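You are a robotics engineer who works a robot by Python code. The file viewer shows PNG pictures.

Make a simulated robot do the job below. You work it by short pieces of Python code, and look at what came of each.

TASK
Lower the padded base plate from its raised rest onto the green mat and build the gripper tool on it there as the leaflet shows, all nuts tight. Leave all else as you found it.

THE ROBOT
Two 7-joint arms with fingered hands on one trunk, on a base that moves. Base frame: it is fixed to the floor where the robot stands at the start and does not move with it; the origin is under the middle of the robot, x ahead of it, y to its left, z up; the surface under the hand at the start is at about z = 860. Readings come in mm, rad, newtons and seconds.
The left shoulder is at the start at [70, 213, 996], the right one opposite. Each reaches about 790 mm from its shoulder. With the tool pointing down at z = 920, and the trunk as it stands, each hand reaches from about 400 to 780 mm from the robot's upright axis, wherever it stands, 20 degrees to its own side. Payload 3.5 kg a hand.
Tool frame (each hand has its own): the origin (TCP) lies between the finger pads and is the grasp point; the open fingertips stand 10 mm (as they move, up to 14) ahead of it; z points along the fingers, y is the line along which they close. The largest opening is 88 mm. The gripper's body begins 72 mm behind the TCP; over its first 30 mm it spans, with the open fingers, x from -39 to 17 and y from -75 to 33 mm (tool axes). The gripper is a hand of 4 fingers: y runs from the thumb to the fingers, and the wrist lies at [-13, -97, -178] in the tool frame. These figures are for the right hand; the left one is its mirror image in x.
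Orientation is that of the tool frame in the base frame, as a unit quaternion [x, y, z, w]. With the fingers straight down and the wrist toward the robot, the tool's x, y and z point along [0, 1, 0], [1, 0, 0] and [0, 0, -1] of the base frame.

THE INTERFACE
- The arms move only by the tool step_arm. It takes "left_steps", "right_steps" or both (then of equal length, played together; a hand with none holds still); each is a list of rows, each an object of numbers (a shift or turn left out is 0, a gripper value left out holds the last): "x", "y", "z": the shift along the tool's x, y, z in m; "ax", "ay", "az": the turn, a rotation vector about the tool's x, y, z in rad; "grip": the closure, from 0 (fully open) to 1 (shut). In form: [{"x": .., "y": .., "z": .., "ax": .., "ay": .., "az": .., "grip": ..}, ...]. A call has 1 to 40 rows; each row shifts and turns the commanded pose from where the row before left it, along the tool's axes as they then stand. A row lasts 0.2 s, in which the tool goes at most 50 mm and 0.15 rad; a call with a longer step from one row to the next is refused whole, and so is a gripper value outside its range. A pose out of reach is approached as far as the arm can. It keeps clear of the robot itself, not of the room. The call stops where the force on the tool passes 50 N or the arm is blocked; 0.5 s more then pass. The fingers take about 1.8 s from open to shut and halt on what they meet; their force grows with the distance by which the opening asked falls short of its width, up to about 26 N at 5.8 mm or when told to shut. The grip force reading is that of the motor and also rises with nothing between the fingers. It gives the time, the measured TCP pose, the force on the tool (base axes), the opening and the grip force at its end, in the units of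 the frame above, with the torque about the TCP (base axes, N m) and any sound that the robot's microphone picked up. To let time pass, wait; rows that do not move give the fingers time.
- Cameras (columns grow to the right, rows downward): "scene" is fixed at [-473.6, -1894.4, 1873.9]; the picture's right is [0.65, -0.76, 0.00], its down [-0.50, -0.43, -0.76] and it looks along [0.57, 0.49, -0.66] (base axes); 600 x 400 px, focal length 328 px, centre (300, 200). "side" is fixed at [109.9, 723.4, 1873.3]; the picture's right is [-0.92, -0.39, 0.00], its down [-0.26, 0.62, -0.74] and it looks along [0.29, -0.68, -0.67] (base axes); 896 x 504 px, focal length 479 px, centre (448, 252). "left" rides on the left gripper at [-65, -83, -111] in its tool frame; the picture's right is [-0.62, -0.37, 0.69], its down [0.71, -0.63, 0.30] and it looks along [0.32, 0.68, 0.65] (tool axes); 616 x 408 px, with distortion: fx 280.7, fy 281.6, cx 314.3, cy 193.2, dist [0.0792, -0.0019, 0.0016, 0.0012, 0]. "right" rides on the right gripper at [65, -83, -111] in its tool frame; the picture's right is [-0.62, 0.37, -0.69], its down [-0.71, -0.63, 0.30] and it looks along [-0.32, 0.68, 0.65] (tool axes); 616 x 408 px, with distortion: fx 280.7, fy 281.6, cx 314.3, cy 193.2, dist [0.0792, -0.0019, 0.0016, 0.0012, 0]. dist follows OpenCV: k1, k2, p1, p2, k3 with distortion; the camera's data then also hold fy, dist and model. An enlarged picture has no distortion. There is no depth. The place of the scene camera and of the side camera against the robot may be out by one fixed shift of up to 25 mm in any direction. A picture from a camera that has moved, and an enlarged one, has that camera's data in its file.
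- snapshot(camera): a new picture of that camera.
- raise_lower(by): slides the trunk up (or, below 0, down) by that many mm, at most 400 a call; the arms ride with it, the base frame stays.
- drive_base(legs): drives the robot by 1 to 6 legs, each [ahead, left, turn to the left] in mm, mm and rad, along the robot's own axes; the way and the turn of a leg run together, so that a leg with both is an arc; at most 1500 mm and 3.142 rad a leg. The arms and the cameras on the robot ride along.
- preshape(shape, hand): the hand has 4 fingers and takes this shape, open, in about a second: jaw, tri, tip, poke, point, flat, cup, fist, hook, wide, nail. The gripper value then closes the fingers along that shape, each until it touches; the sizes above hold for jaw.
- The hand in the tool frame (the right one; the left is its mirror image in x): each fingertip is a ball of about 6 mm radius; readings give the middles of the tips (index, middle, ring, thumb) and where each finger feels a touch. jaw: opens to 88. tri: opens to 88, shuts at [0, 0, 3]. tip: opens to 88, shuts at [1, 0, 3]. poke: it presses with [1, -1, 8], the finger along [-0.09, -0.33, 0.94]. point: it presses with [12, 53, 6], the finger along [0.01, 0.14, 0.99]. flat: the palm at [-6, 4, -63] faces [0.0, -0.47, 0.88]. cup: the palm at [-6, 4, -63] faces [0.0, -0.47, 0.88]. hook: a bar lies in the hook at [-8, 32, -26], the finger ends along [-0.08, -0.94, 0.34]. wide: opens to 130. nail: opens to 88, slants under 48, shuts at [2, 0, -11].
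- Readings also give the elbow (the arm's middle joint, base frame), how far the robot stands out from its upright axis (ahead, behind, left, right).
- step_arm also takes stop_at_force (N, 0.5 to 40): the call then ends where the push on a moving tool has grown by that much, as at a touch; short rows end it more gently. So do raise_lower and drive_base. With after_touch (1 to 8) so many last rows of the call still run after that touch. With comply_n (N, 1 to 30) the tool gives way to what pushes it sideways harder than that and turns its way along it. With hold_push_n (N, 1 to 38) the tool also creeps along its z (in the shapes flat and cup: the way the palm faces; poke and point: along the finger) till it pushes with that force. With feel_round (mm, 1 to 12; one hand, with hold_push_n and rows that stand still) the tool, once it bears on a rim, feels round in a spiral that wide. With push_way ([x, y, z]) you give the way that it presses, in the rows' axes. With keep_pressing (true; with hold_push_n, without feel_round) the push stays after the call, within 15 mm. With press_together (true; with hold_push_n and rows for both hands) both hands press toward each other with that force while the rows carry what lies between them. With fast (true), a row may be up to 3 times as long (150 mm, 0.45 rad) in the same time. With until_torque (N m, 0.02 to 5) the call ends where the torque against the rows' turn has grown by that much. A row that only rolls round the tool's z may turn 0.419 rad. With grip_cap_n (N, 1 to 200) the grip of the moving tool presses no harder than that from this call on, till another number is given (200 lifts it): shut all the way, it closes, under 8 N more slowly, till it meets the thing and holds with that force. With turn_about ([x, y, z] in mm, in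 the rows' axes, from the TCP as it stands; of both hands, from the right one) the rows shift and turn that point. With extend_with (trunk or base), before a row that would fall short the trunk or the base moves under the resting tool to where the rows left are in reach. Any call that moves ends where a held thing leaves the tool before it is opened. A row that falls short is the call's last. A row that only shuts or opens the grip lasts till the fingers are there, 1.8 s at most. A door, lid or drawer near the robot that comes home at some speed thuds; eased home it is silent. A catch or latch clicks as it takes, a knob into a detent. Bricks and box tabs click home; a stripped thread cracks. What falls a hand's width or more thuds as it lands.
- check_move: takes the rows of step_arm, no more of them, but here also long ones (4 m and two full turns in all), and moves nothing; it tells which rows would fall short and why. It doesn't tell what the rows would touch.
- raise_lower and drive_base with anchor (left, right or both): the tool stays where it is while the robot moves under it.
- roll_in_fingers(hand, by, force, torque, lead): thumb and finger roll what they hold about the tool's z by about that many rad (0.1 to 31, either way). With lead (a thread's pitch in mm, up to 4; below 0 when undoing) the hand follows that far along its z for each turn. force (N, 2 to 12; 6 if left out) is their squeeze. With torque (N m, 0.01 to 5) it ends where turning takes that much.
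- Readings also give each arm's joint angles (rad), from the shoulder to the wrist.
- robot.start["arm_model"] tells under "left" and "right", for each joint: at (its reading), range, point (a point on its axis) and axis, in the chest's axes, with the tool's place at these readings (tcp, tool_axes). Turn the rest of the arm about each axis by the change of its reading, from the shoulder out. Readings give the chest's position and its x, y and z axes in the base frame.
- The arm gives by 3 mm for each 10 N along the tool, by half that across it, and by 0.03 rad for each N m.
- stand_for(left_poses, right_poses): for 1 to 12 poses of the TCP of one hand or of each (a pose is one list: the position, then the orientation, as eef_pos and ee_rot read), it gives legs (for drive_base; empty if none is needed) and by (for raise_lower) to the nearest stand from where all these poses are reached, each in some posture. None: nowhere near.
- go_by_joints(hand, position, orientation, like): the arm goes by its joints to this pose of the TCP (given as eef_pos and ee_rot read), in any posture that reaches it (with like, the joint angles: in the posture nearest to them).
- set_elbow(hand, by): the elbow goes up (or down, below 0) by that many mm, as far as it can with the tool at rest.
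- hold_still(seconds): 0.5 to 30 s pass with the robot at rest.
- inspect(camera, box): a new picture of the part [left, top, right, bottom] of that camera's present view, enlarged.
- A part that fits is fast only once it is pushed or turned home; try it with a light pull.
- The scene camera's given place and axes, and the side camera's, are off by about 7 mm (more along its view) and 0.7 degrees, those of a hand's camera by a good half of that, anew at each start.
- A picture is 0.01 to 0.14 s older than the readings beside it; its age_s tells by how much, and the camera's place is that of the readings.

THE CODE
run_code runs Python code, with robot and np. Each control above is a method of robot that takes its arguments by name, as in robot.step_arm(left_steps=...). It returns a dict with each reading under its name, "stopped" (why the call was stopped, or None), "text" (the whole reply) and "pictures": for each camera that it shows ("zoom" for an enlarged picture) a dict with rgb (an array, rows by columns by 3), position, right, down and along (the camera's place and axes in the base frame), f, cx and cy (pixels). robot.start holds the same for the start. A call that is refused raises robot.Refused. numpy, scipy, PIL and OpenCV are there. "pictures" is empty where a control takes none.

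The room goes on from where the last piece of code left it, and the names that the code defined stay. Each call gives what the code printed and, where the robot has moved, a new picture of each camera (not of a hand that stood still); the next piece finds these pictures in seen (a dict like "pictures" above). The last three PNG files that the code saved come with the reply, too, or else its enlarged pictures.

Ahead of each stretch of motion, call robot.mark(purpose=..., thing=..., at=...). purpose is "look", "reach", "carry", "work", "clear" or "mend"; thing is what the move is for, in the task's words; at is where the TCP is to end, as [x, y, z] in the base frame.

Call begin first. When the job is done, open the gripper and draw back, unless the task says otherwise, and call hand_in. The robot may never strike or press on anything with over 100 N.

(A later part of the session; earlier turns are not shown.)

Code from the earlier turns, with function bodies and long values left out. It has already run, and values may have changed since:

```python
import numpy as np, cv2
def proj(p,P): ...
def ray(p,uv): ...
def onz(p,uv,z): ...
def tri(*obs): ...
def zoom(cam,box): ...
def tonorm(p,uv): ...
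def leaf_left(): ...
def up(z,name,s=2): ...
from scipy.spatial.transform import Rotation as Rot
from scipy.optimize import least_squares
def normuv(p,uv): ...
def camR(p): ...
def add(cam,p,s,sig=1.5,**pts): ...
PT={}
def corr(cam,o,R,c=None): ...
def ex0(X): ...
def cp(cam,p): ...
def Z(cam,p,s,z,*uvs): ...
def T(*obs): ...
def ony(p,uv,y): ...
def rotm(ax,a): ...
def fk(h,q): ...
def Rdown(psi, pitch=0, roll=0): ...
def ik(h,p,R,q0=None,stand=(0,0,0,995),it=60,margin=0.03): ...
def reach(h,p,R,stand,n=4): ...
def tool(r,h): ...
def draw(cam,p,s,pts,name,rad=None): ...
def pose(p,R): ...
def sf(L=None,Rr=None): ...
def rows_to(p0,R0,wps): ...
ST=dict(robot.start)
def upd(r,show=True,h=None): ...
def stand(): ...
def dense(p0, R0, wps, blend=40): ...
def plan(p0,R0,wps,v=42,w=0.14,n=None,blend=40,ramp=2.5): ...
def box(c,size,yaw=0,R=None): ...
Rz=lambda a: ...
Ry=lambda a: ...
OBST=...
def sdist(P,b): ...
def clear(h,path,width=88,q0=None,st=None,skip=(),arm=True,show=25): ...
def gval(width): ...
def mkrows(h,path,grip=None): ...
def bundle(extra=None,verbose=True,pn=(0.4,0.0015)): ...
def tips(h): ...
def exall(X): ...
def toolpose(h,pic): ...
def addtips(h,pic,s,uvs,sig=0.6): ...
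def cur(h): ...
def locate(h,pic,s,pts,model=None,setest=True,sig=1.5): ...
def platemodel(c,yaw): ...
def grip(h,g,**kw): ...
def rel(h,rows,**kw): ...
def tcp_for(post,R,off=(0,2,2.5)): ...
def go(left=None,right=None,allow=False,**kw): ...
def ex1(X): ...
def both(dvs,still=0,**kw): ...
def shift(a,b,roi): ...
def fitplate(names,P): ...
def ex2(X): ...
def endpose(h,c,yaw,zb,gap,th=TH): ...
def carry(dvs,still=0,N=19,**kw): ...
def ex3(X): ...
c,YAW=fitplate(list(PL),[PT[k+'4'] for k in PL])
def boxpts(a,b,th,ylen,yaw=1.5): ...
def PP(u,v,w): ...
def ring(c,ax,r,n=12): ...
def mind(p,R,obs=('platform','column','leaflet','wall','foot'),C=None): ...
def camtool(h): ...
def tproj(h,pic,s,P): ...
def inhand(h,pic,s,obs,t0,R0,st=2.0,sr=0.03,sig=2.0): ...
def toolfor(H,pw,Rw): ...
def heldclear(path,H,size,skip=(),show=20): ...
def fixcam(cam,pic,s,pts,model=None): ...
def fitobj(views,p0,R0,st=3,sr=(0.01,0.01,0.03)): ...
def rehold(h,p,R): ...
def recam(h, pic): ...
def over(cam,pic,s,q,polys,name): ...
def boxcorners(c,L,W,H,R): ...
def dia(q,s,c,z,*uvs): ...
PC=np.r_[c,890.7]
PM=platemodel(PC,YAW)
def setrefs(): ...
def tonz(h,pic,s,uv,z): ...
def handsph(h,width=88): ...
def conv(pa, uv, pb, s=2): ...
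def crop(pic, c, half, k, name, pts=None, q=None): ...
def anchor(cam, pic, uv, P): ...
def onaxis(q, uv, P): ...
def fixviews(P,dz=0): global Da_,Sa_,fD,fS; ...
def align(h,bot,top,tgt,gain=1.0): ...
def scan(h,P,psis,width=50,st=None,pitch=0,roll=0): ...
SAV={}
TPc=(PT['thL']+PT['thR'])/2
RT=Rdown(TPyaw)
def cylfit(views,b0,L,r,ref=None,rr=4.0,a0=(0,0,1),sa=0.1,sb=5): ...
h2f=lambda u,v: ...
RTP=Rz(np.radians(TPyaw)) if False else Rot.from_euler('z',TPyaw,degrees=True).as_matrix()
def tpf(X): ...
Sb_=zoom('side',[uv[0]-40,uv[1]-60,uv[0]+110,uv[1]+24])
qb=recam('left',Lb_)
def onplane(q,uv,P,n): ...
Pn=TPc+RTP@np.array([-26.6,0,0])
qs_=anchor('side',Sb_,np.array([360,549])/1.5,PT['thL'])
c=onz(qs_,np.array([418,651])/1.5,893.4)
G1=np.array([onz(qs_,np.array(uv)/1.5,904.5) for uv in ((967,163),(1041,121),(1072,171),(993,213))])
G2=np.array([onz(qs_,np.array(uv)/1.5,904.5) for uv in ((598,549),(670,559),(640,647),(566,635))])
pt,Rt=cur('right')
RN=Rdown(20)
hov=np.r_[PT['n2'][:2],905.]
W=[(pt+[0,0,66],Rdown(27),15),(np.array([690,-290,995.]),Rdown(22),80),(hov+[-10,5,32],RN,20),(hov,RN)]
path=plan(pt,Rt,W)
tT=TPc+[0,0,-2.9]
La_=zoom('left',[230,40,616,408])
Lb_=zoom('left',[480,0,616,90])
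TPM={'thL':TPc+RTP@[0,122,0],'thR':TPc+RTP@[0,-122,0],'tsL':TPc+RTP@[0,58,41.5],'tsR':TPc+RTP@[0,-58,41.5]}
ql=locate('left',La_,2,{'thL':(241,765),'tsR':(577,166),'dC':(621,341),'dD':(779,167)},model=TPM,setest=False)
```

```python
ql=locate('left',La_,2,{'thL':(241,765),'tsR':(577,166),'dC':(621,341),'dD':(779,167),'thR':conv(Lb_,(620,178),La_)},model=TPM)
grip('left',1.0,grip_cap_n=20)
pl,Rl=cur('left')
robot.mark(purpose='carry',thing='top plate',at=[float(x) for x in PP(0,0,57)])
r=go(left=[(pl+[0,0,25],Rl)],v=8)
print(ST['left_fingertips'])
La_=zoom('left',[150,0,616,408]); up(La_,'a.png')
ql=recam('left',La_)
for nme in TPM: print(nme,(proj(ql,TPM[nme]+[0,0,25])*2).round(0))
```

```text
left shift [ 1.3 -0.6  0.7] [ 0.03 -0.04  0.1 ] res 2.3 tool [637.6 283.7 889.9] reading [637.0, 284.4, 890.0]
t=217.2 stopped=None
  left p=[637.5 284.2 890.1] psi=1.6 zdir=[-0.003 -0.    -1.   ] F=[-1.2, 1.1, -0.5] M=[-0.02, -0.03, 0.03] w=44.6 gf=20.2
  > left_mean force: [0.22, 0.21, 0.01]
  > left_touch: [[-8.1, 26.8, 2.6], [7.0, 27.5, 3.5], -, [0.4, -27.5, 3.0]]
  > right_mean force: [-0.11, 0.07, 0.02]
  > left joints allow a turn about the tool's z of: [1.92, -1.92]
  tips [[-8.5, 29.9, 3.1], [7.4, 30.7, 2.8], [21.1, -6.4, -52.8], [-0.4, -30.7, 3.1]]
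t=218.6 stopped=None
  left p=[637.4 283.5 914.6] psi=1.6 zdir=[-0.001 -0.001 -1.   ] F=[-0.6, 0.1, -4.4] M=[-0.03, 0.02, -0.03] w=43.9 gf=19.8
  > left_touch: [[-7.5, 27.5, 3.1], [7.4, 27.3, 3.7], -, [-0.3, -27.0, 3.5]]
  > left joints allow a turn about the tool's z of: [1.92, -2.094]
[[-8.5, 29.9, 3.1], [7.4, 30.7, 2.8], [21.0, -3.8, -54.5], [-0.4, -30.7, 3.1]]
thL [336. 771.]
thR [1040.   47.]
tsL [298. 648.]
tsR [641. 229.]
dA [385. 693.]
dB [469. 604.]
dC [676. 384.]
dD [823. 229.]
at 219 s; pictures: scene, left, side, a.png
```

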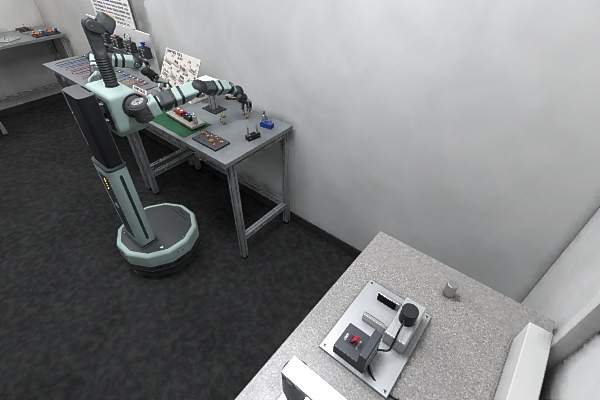

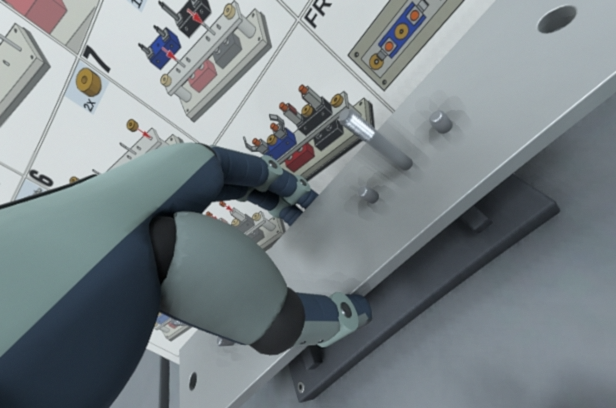

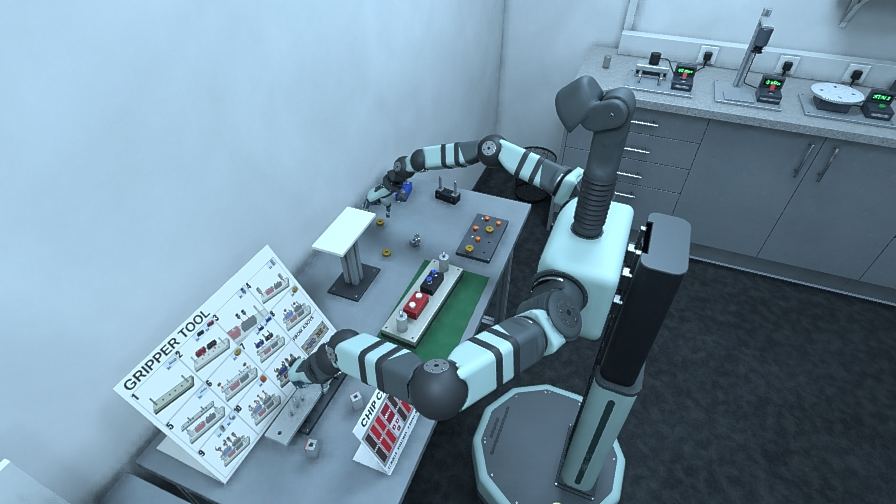

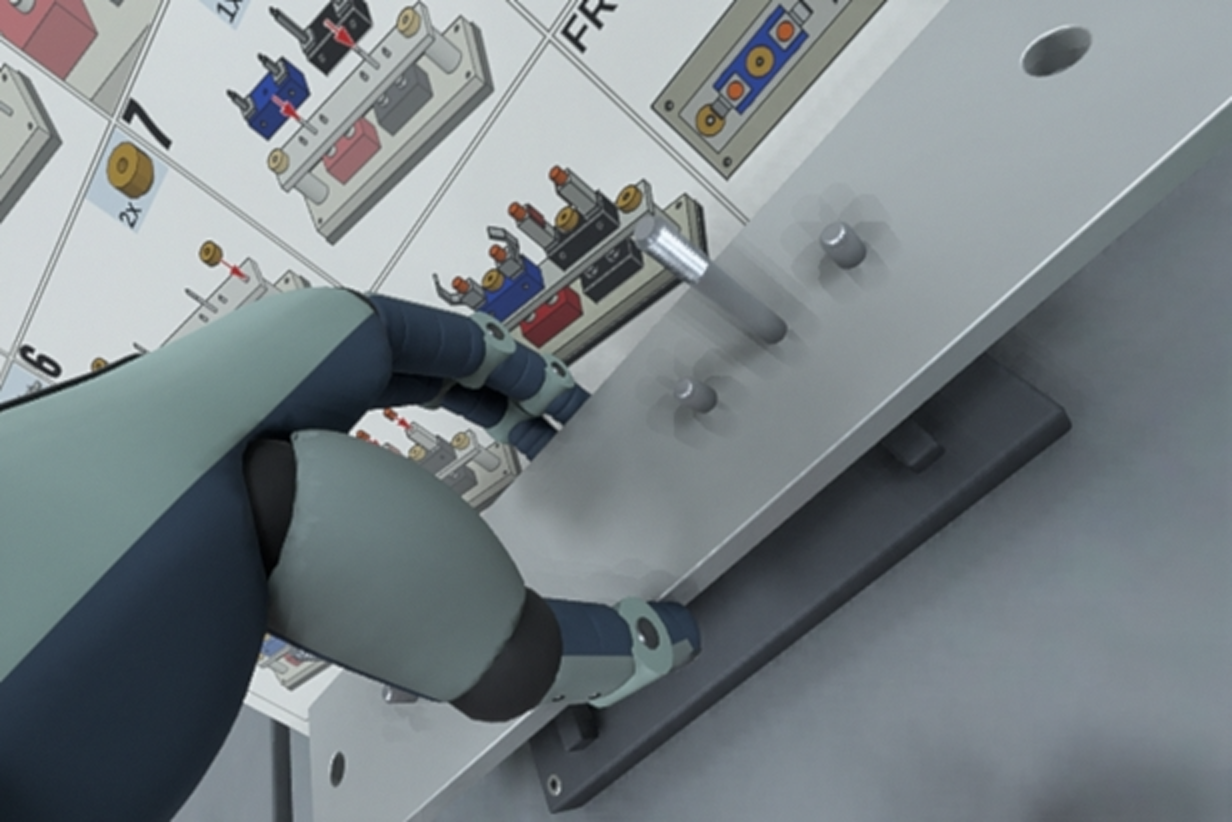

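```python
TPL={k_:RTP.T@(v_-TPc) for k_,v_ in TPM.items()}
H0=rehold('left',TPc+[0,0,25],RTP)
HT=inhand('left',La_,2,[(TPL['thL'],(337,769)),(TPL['thR'],(1056,51)),(TPL['tsR'],(645,235)),(TPL['dC'],(685,388)),(TPL['dD'],(833,233))],*H0)
RPL=Rot.from_euler('z',YAW if abs(YAW)>1 else np.degrees(YAW),degrees=True).as_matrix(); print(YAW,PP(0,121.6,73.7),PM['postL'])
tT2,RT2=toolfor(HT,PP(0,0,73.7+5+10),RPL)
pl,Rl=cur('left')
WL_=[(pl+[-12,-8,75],Rl,40),(tT2+[22,70,18],RT2,40),(tT2+[0,0,8],RT2,6),(tT2,RT2)]
path=plan(pl,Rl,WL_,v=30); print(len(path)); clear('left',path,54,skip=('topplate',)); heldclear(path,(HT[0]+HT[1]@[0,0,-10],HT[1]),(54,276,10),skip=('topplate',))
r=go(left=WL_,v=30,dry=True)
```

```text
inhand t [ 0.7 -0.9 -3.1] rot [ 0.6 -0.1  0.8] res px [ 1.  0.  0. -0.  2. -1. -3.  1. -1.  1.]
-2.5710570776794213 [535.7320341  38.9627882 964.4      ] [535.7320341  38.9627882 964.4      ]
17
left ikerr 0.2 {'pL': (20, 'tip', 10)}
held {'pL': (5, 16), 'pR': (5, 16)}
17 rows; ['every row is in reach']
at 219 s; pictures: scene, side
```

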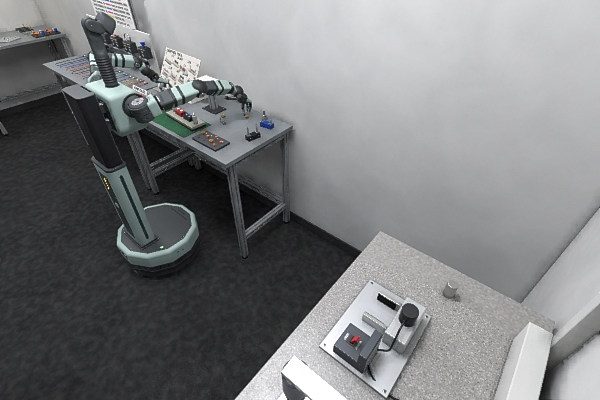

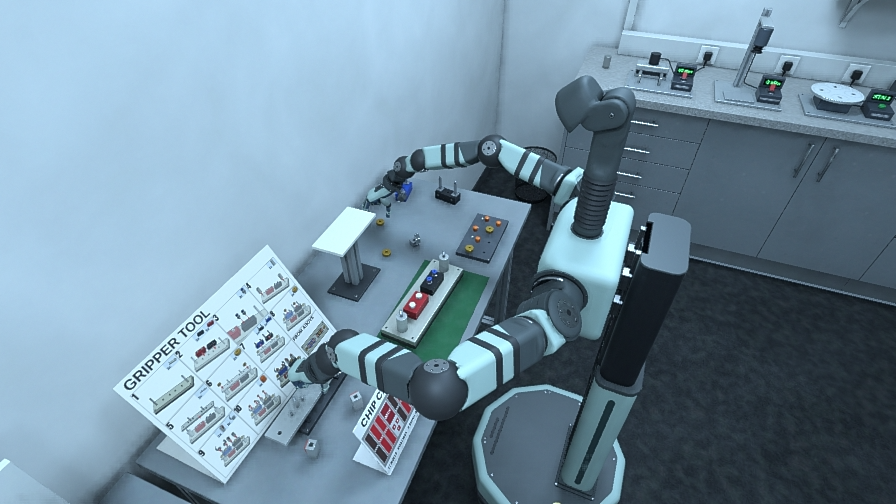

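```python
r=go(left=WL_,v=30)
print(ST['left_fingertips'])
La_=zoom('left',[150,0,616,408]); up(La_,'a.png')
c=PP(0,0,75)
uv=proj(cp('side',seen['side']),c); Sa_=zoom('side',[uv[0]-90,uv[1]-50,uv[0]+90,uv[1]+51]); up(Sa_,'s.png',1.5)
uv=proj(cp('scene',seen['scene']),c); Da_=zoom('scene',[uv[0]-50,uv[1]-33,uv[0]+50,uv[1]+33]); fD=crop(Da_,proj(cp('scene',Da_),c),(150,100),4,'d.png')
```

```text
t=223.2 stopped=None
  left p=[533.4 -83.4 977.9] psi=-1.8 zdir=[ 0.006 -0.    -1.   ] F=[0.1, 0.6, -4.4] M=[0.01, -0.04, -0.03] w=43.9 gf=20.0
  > left_touch: [[-8.7, 26.3, 2.8], [7.3, 25.4, 3.1], -, [0.1, -28.3, 3.0]]
  > left joints allow a turn about the tool's z of: [3.491, -1.222]
[[-8.3, 29.3, 3.2], [7.4, 30.7, 2.8], [21.0, -3.8, -54.5], [-0.4, -30.7, 3.1]]
at 223 s; pictures: scene, left, side, a.png, s.png, d.png
```

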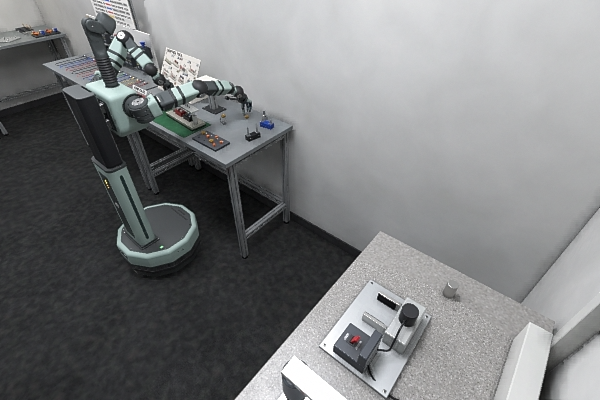

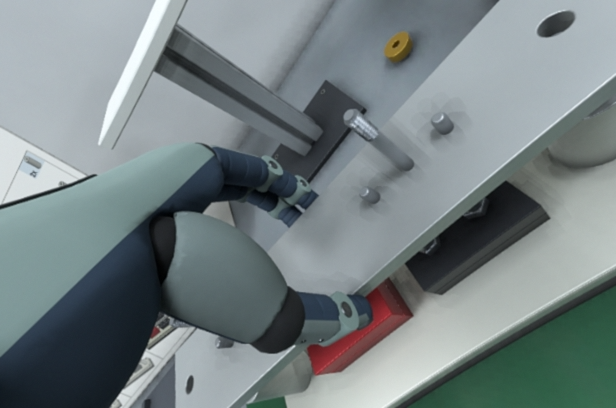

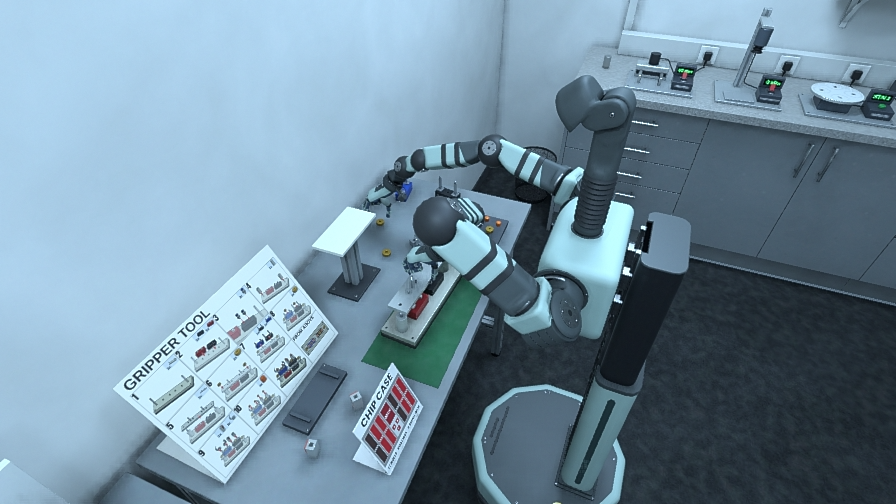

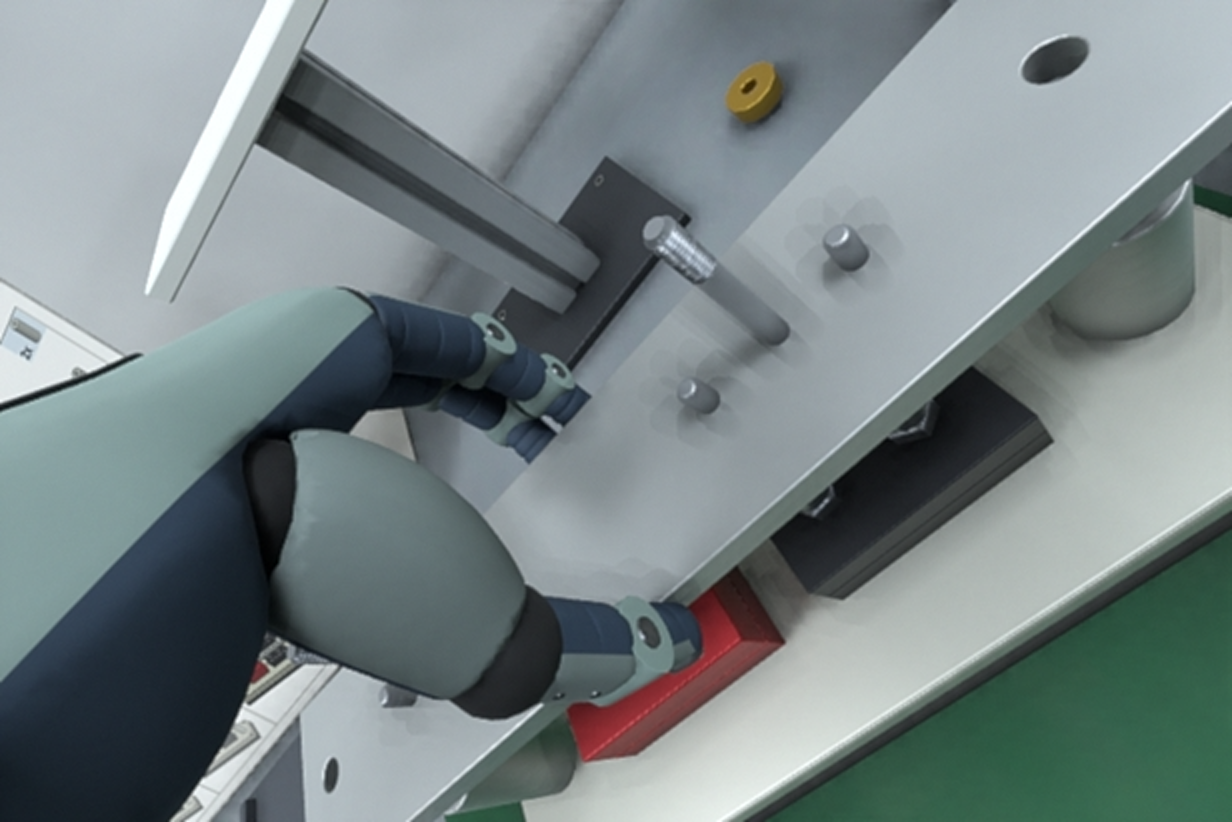

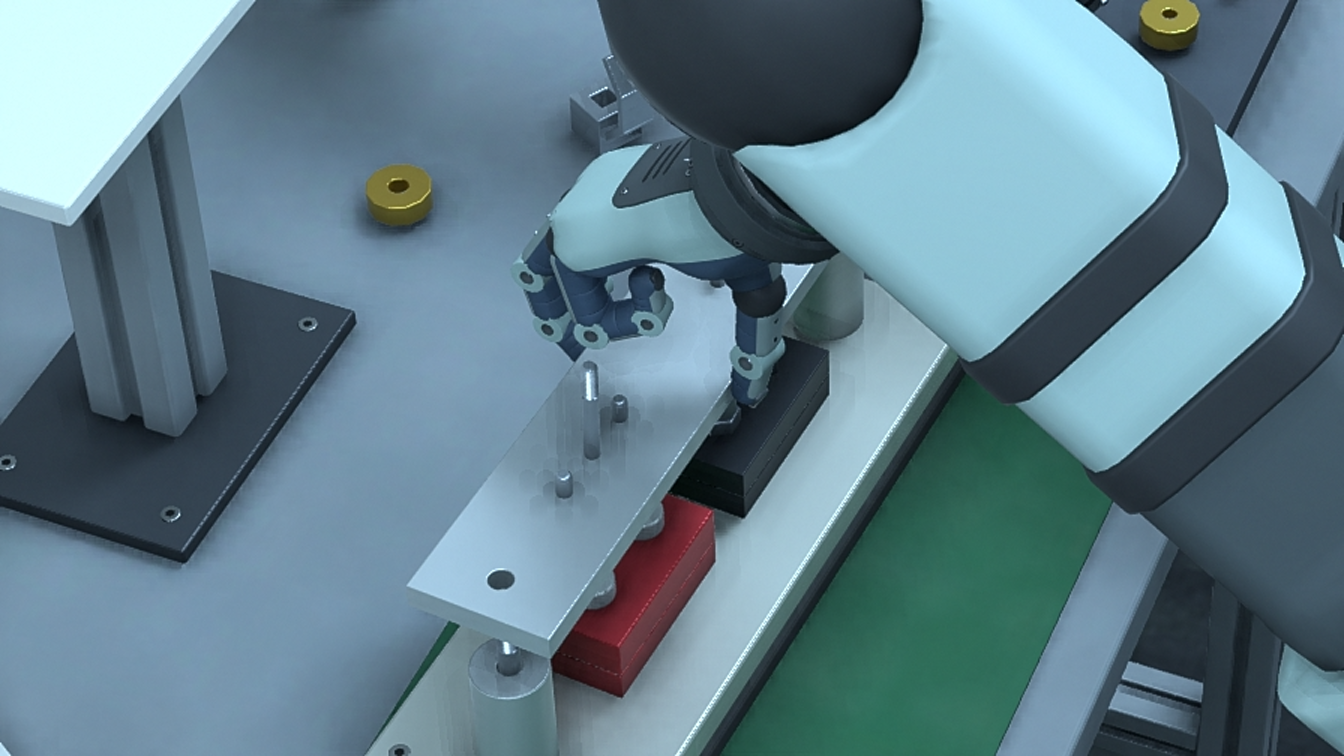

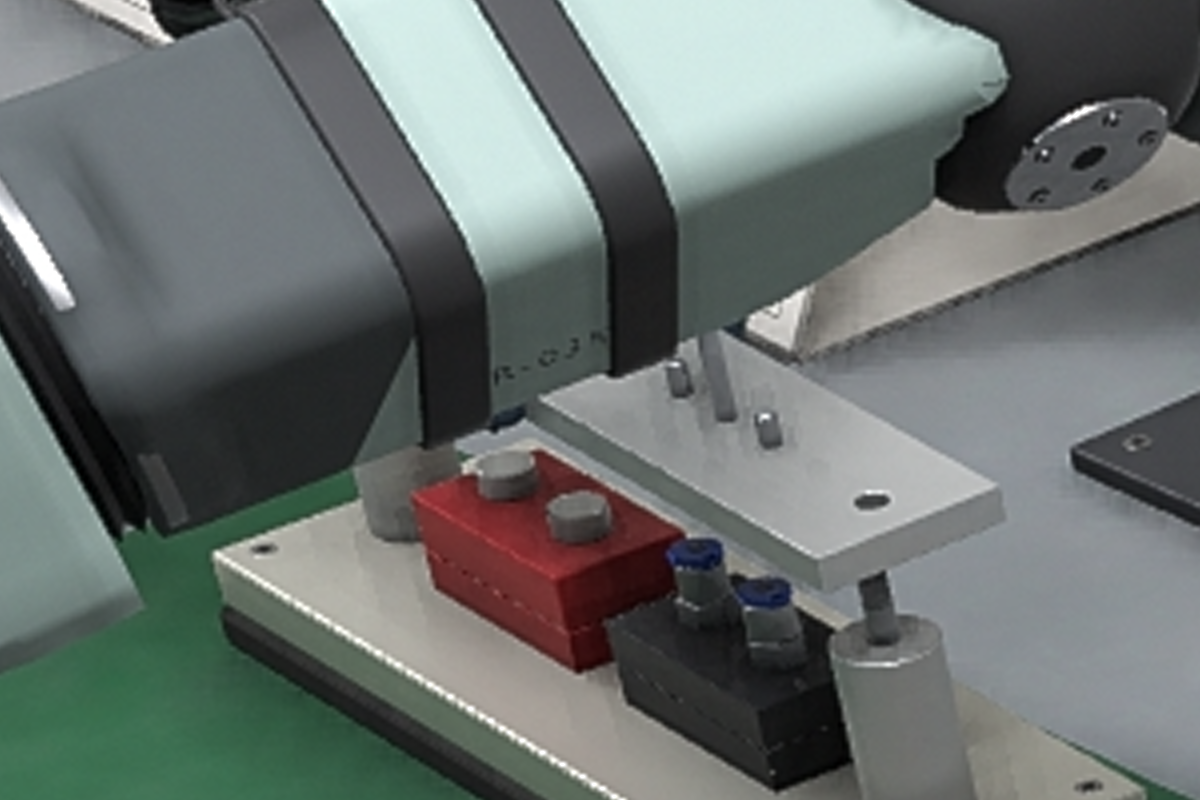

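```python
uv=proj(cp('side',seen['side']),PM['postL']); Sa_=zoom('side',[uv[0]-75,uv[1]-42,uv[0]+75,uv[1]+42]); fS=crop(Sa_,proj(cp('side',Sa_),PM['postL'])+[15,10],(150,112),4,'s.png')
uv=proj(cp('scene',seen['scene']),PM['postR']); Da_=zoom('scene',[uv[0]-50,uv[1]-33,uv[0]+50,uv[1]+33]); fD=crop(Da_,proj(cp('scene',Da_),PM['postR'])+[-10,15],(75,56),8,'d.png')
ql=recam('left',La_)
for nme in ['bNRt','bNRb','bNLt','bNLb','rNRt','rNRb','rNLt','rNLb','f_FR','f_BR','f_BL']: print(nme,(proj(ql,PM[nme])*2).round(0))
```

```text
bNRt [1029.  407.]
bNRb [1047.  434.]
bNLt [804. 585.]
bNLb [839. 593.]
rNRt [740. 631.]
rNRb [784. 635.]
rNLt [584. 755.]
rNLb [636. 748.]
f_FR [651. 222.]
f_BR [597. 179.]
f_BL [501. 313.]
at 223 s; pictures: s.png, d.png
```

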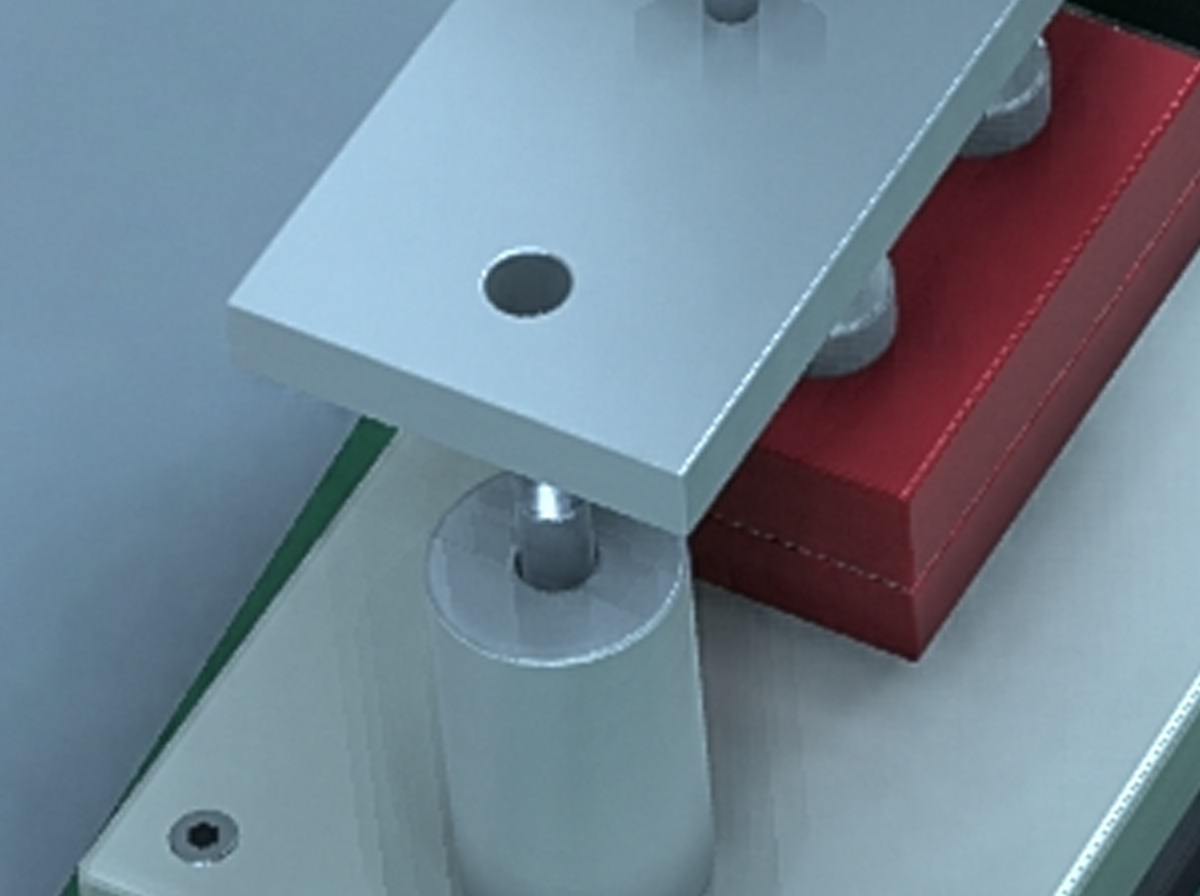

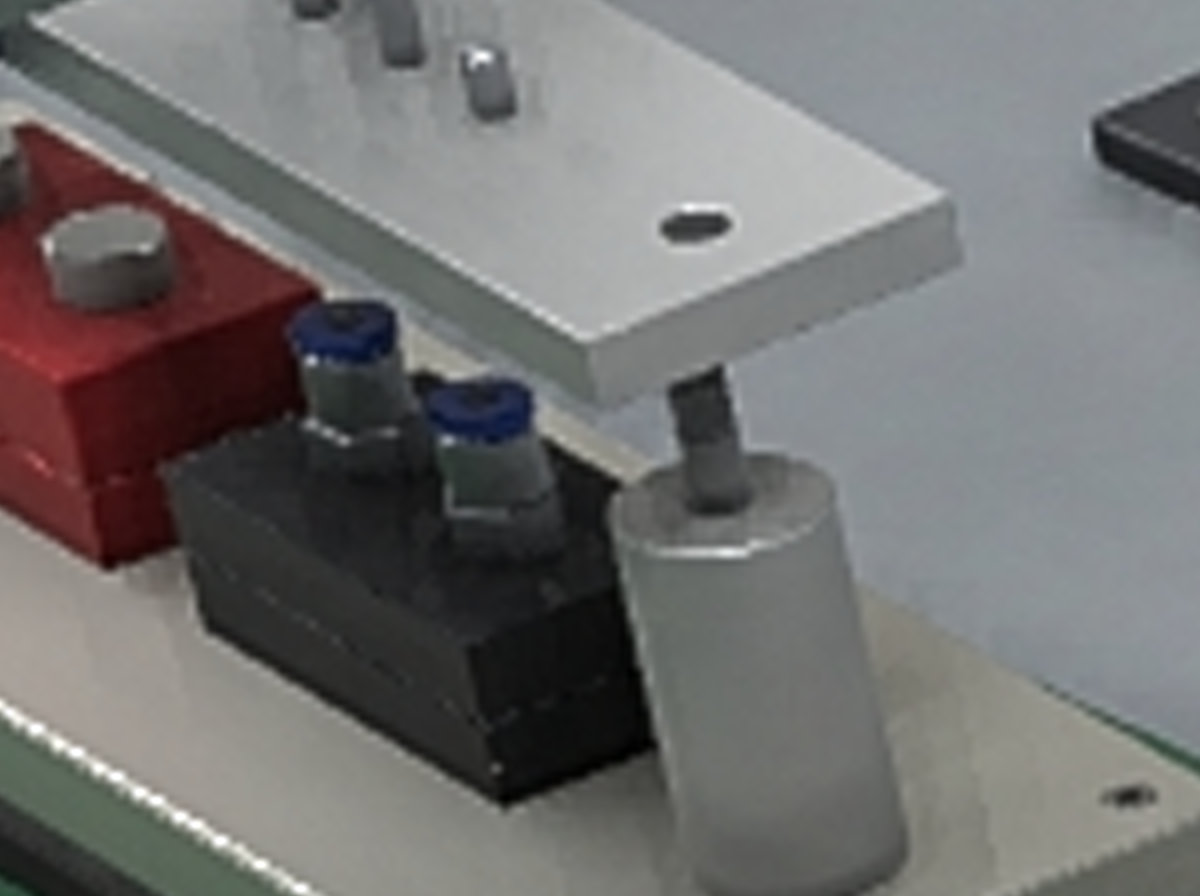

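```python
def jfit(views,p0,R0,st=5,sr=0.05):
    """views: (q,pixfun,objpts,refpts,sigma_mm,camshift_mm,camrot_rad)"""
    n=len(views)
    def res(x,verbose=False):
        R=Rot.from_rotvec(x[3:6]).as_matrix()@R0; p=p0+x[:3]; out=[]
        for i,(q,f,ob,rf,sg,cs,cr) in enumerate(views):
            y=x[6+6*i:12+6*i]; dR=Rot.from_rotvec(y[3:]).as_matrix(); o_=[]
            for P,uv in [(p+R@np.array(a,float),uv) for a,uv in ob]+[(PM[a] if isinstance(a,str) else a,uv) for a,uv in rf]:
                o,d=ray(q,np.array(f(*uv),float)); o=o+y[:3]; d=dR@d/np.linalg.norm(d)
                e=(P-o)-d*((P-o)@d); o_+=[e@q['right'],e@q['down']]
            if verbose: print('   view',i,np.round(o_,1),'shift',y[:3].round(1),np.degrees(y[3:]).round(2))
            out+=list(np.array(o_)/sg)+list(y[:3]/cs)+list(y[3:]/cr)
        return np.r_[out,x[:3]/st,x[3:6]/sr]
    so=least_squares(res,np.zeros(6+6*n),x_scale=[1,1,1,.01,.01,.01]*(n+1)); x=so.x; res(x,True)
    sd=np.sqrt(np.diag(np.linalg.inv(so.jac.T@so.jac)))[:6]
    p=p0+x[:3]; R=Rot.from_rotvec(x[3:6]).as_matrix()@R0
    print('obj in plate frame',(RPL.T@(p-PC)).round(2),'rot vs R0 (world axes) deg',np.degrees(x[3:6]).round(2),'sd',sd[:3].round(2),np.degrees(sd[3:]).round(2))
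    return p,R
TPL['thL']=np.array([0,121.8,0]); TPL['thR']=np.array([0,-121.8,0])
pw,Rw=jfit([(cp('side',Sa_),fS,[(TPL['thL'],(528,283)),((26.7,137.6,0),(228,303)),((-26.7,137.6,0),(682,474))],[(PP(0,121.6,50),(556,561)),('rNLt',(908,497)),('rNLb',(916,661)),('p_BL',(204,835))],0.25,1,0.0005),
 (cp('scene',Da_),fD,[(TPL['thR'],(696,226)),((26.7,-137.6,0),(948,195)),((-26.7,-137.6,0),(588,344))],[(PP(0,-121.6,50),(720,496)),('ftR',(480,397)),('ftL',(343,316)),('p_BR',(1130,796)),('bNRt',(470,647))],0.4,1,0.0005),
 (recam('left',La_),h2f,[(TPL['thL'],(331,775)),(TPL['thR'],(1054,59)),(TPL['tsR'],(654,233)),(TPL['dC'],(688,389)),(TPL['dD'],(837,238))],[('bNRt',(1035,414)),('bNRb',(1053,441)),('bNLt',(810,592)),('bNLb',(842,599)),('rNRt',(742,639)),('rNRb',(785,642)),('rNLt',(583,762)),('rNLb',(635,755)),('f_BR',(599,180)),('f_BL',(502,315))],0.35,2,0.004)],
 PP(0,0,88.7),RPL)
for k_ in ('thL','thR'): print(k_,(RPL.T@(pw+Rw@(TPL[k_]+[0,0,-10])-PC)).round(2))
```

```text
view 0 [ 0.1  0.2 -0.1 -0.   0.1  0.2 -0.1 -0.8 -0.1  0.6  0.2 -0.2 -0.1 -0.1] shift [-0.3  0.  -0.2] [ 0.    0.   -0.01]
   view 1 [-0.1  0.2 -0.   0.3 -0.3 -0.1  0.7  0.4 -0.  -0.1  0.1  0.2  0.2 -0.2
 -0.5 -0.6] shift [-0.2 -0.1 -0.4] [-0.01  0.01  0.  ]
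   view 2 [-0.3 -0.2  0.1  0.   0.6 -0.2 -0.6 -0.2 -0.2 -0.6 -0.   0.4 -0.1  0.1
 -0.8  0.4 -0.2  0.4  0.1 -0.1  0.3 -0.   0.7 -0.1  0.6 -0.1 -0.1  0.1
 -0.  -0.1] shift [ 2.2 -0.9  0.1] [ 0.   -0.    0.13]
obj in plate frame [ 1.81 -0.97 88.99] rot vs R0 (world axes) deg [ 1.27 -0.83  0.69] sd [0.18 0.21 0.22] [0.11 0.4  0.09]
thL [  0.46 121.02  81.77]
thR [   3.44 -122.5    76.21]
at 223 s; pictures: none, as the robot has not moved
```

```python
HT=rehold('left',pw,Rw)
tT2,RT2=toolfor(HT,PP(0,0,73.7+2.2+10),RPL)
r=go(left=[(tT2,RT2)],v=3,w=0.015)
def tpviews():
    global Sa_,Da_,fS,fD,La_
    uv=proj(cp('side',seen['side']),PM['postL']); Sa_=zoom('side',[uv[0]-75,uv[1]-42,uv[0]+75,uv[1]+42]); fS=crop(Sa_,proj(cp('side',Sa_),PM['postL'])+[15,10],(150,112),4,'s.png')
    uv=proj(cp('scene',seen['scene']),PM['postR']); Da_=zoom('scene',[uv[0]-50,uv[1]-33,uv[0]+50,uv[1]+33]); fD=crop(Da_,proj(cp('scene',Da_),PM['postR'])+[-10,15],(75,56),8,'d.png')
    La_=zoom('left',[150,0,616,408]); up(La_,'a.png')
tpviews()
```

```text
t=224.2 stopped=None
  left p=[530.6 -83.  974. ] psi=-2.7 zdir=[-0.01  -0.021 -1.   ] F=[-0.1, 0.7, -4.4] M=[-0.01, 0.0, 0.0] w=43.9 gf=19.9
  > left_touch: [[-8.5, 26.0, 2.9], [6.6, 25.8, 2.8], -, [-0.2, -28.5, 2.2]]
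  > left joints allow a turn about the tool's z of: [3.491, -1.396]
at 224 s; pictures: scene, left, side, s.png, d.png, a.png
```

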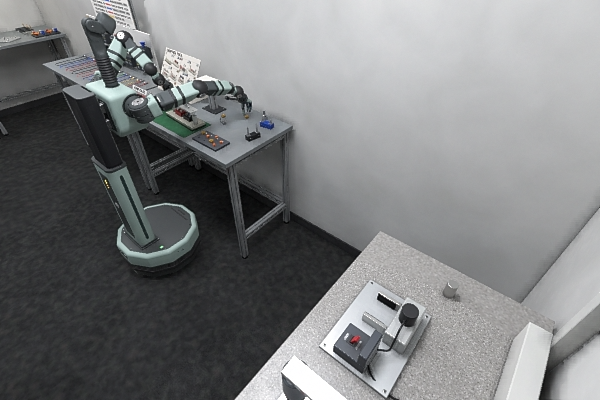

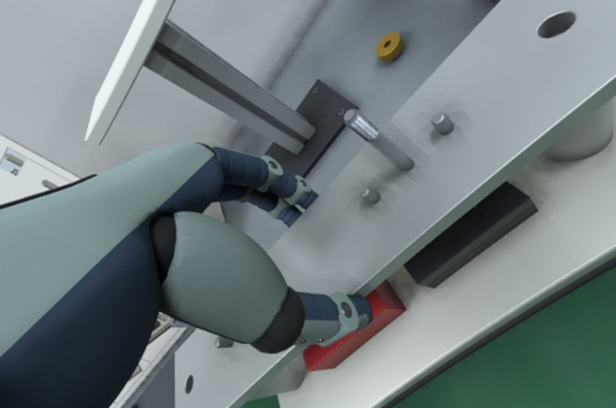

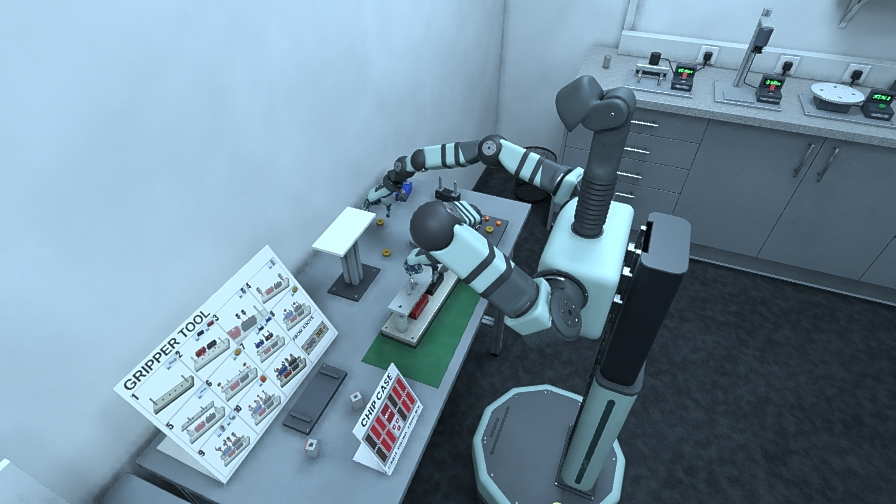

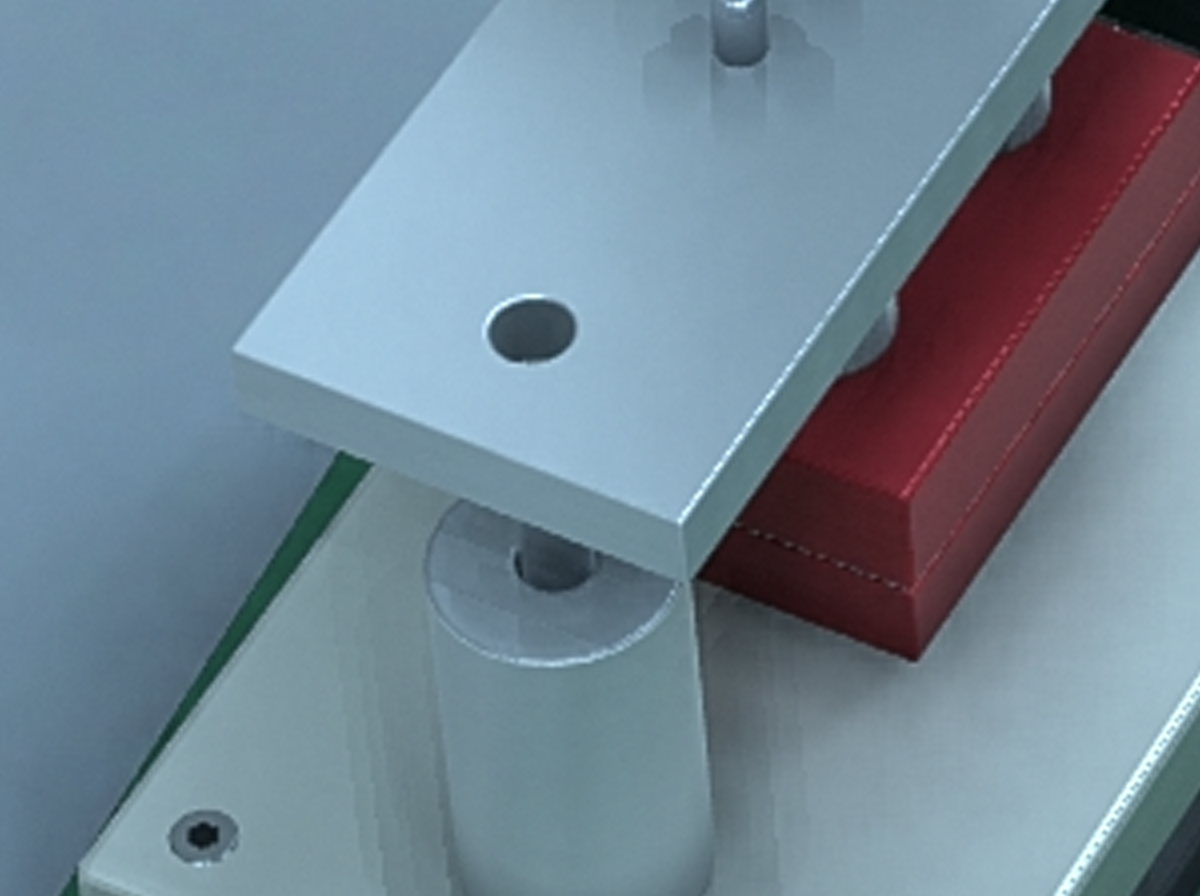

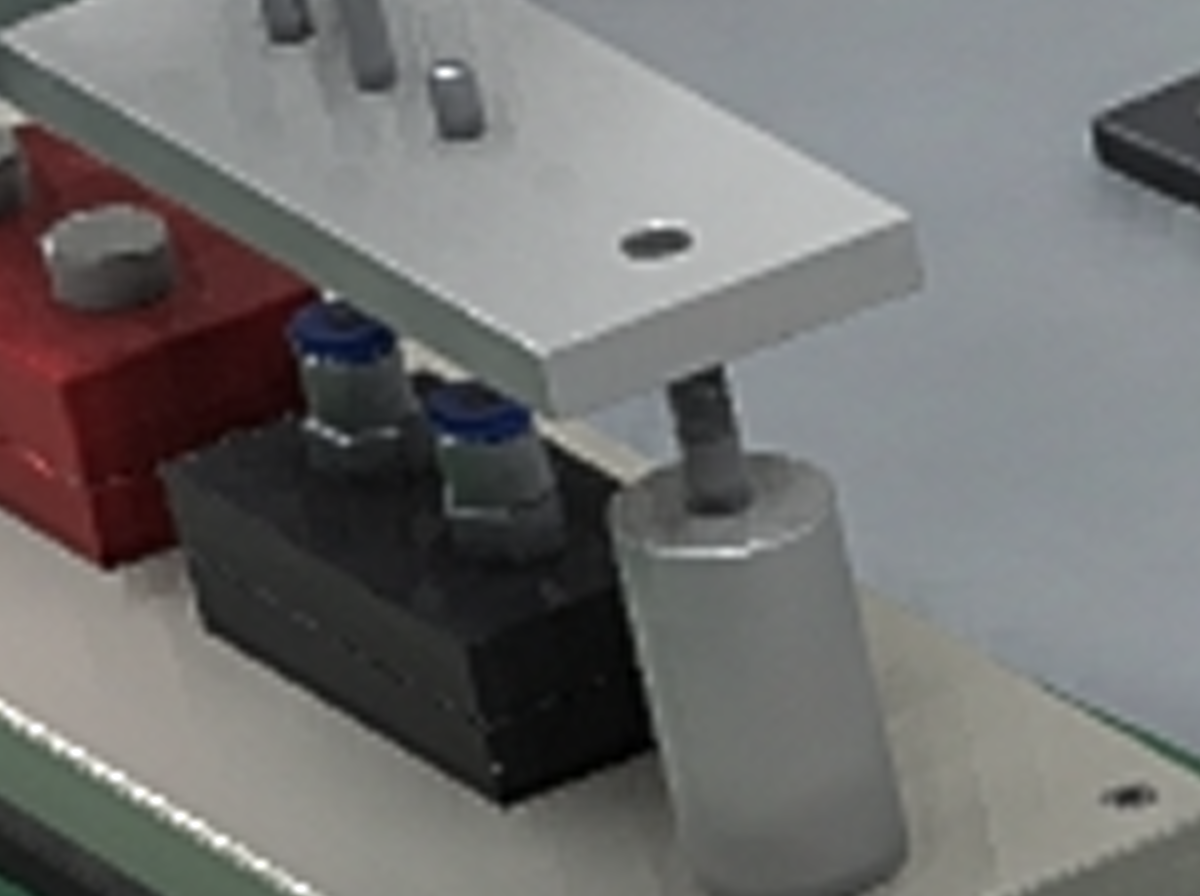

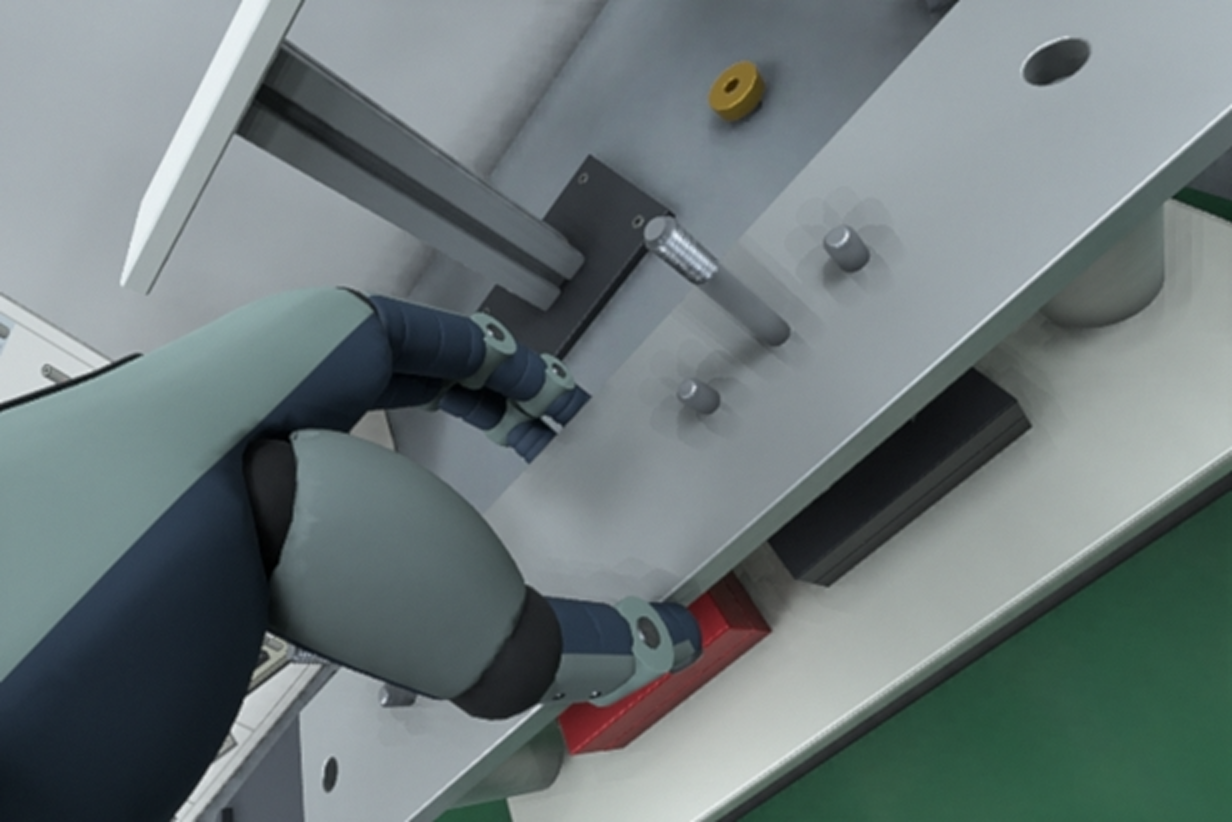

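```python
Sref=[(PP(0,121.6,50),(556,564)),('rNLt',(908,497)),('rNLb',(916,661)),('p_BL',(204,835))]
Dref=[(PP(0,-121.6,50),(720,496)),('ftR',(480,397)),('ftL',(343,316)),('p_BR',(1130,796)),('bNRt',(470,647))]
pw,Rw=jfit([(cp('side',Sa_),fS,[(TPL['thL'],(532,329)),((26.7,137.6,0),(232,350)),((-26.7,137.6,0),(682,524))],Sref,0.25,1,0.0005),
 (cp('scene',Da_),fD,[(TPL['thR'],(657,241)),((26.7,-137.6,0),(912,214)),((-26.7,-137.6,0),(547,360))],Dref,0.4,1,0.0005),
 (recam('left',La_),h2f,[(TPL['thL'],(330,774)),(TPL['thR'],(1055,61)),(TPL['tsR'],(655,233)),(TPL['dC'],(688,390)),(TPL['dD'],(837,239))],[('bNRt',(1016,400)),('bNRb',(1031,426)),('bNLt',(795,578)),('bNLb',(828,586)),('rNRt',(730,628)),('rNRb',(771,630)),('rNLt',(570,754)),('rNLb',(621,747)),('f_BR',(583,178)),('f_FR',(637,221))],0.35,2,0.004)],
 PP(0,0,86),RPL)
for k_ in ('thL','thR'): print(k_,(RPL.T@(pw+Rw@(TPL[k_]+[0,0,-10])-PC)).round(2))
```

```text
view 0 [ 0.1  0.3  0.  -0.1 -0.   0.1 -0.1 -1.  -0.1  0.7  0.2 -0.1 -0.1  0. ] shift [-0.2 -0.1 -0.2] [ 0.    0.   -0.01]
   view 1 [ 0.1  0.5 -0.   0.2 -0.4 -0.4  0.7  0.4 -0.1 -0.1  0.   0.3  0.1 -0.2
 -0.5 -0.5] shift [-0.2 -0.1 -0.3] [-0.01  0.01  0.  ]
   view 2 [-0.4 -0.2 -0.   0.   0.7 -0.  -0.5 -0.3 -0.1 -0.5 -0.3  0.1 -0.1  0.3
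 -0.5  0.5 -0.5  0.5 -0.1 -0.4  0.3  0.1  0.6  0.1  0.8  0.1 -0.1 -0.
  0.1 -0.2] shift [ 1.2 -0.7  0.1] [ 0.04  0.19 -0.05]
obj in plate frame [-0.97  0.14 85.67] rot vs R0 (world axes) deg [ 0.19 -0.27 -0.29] sd [0.18 0.21 0.22] [0.11 0.4  0.09]
thL [ -0.31 121.97  76.09]
thR [  -1.53 -121.63   75.25]
at 224 s; pictures: none, as the robot has not moved
```

```python
HT=rehold('left',pw,Rw)
Rtg=Rot.from_euler('z',-0.08,degrees=True).as_matrix()@RPL
tT2,RT2=toolfor(HT,PP(-0.25,0,73.7+0.8+10),Rtg)
r=go(left=[(tT2,RT2,0.5),(tT2-[0,0,7],RT2)],v=1.6,w=0.01,stop_at_force=2.5,allow=True)
tpviews()
```

```text
t=226.0 stopped=None
  left p=[531.3 -82.1 966.3] psi=-2.3 zdir=[-0.012 -0.02  -1.   ] F=[-0.9, -0.3, -3.6] M=[-0.02, 0.02, 0.01] w=43.9 gf=19.8
  > left_touch: [[-8.3, 26.1, 3.2], [7.1, 25.8, 3.3], -, [-0.2, -28.2, 3.4]]
  > left joints allow a turn about the tool's z of: [3.491, -1.396]
at 226 s; pictures: scene, left, side, s.png, d.png, a.png
```

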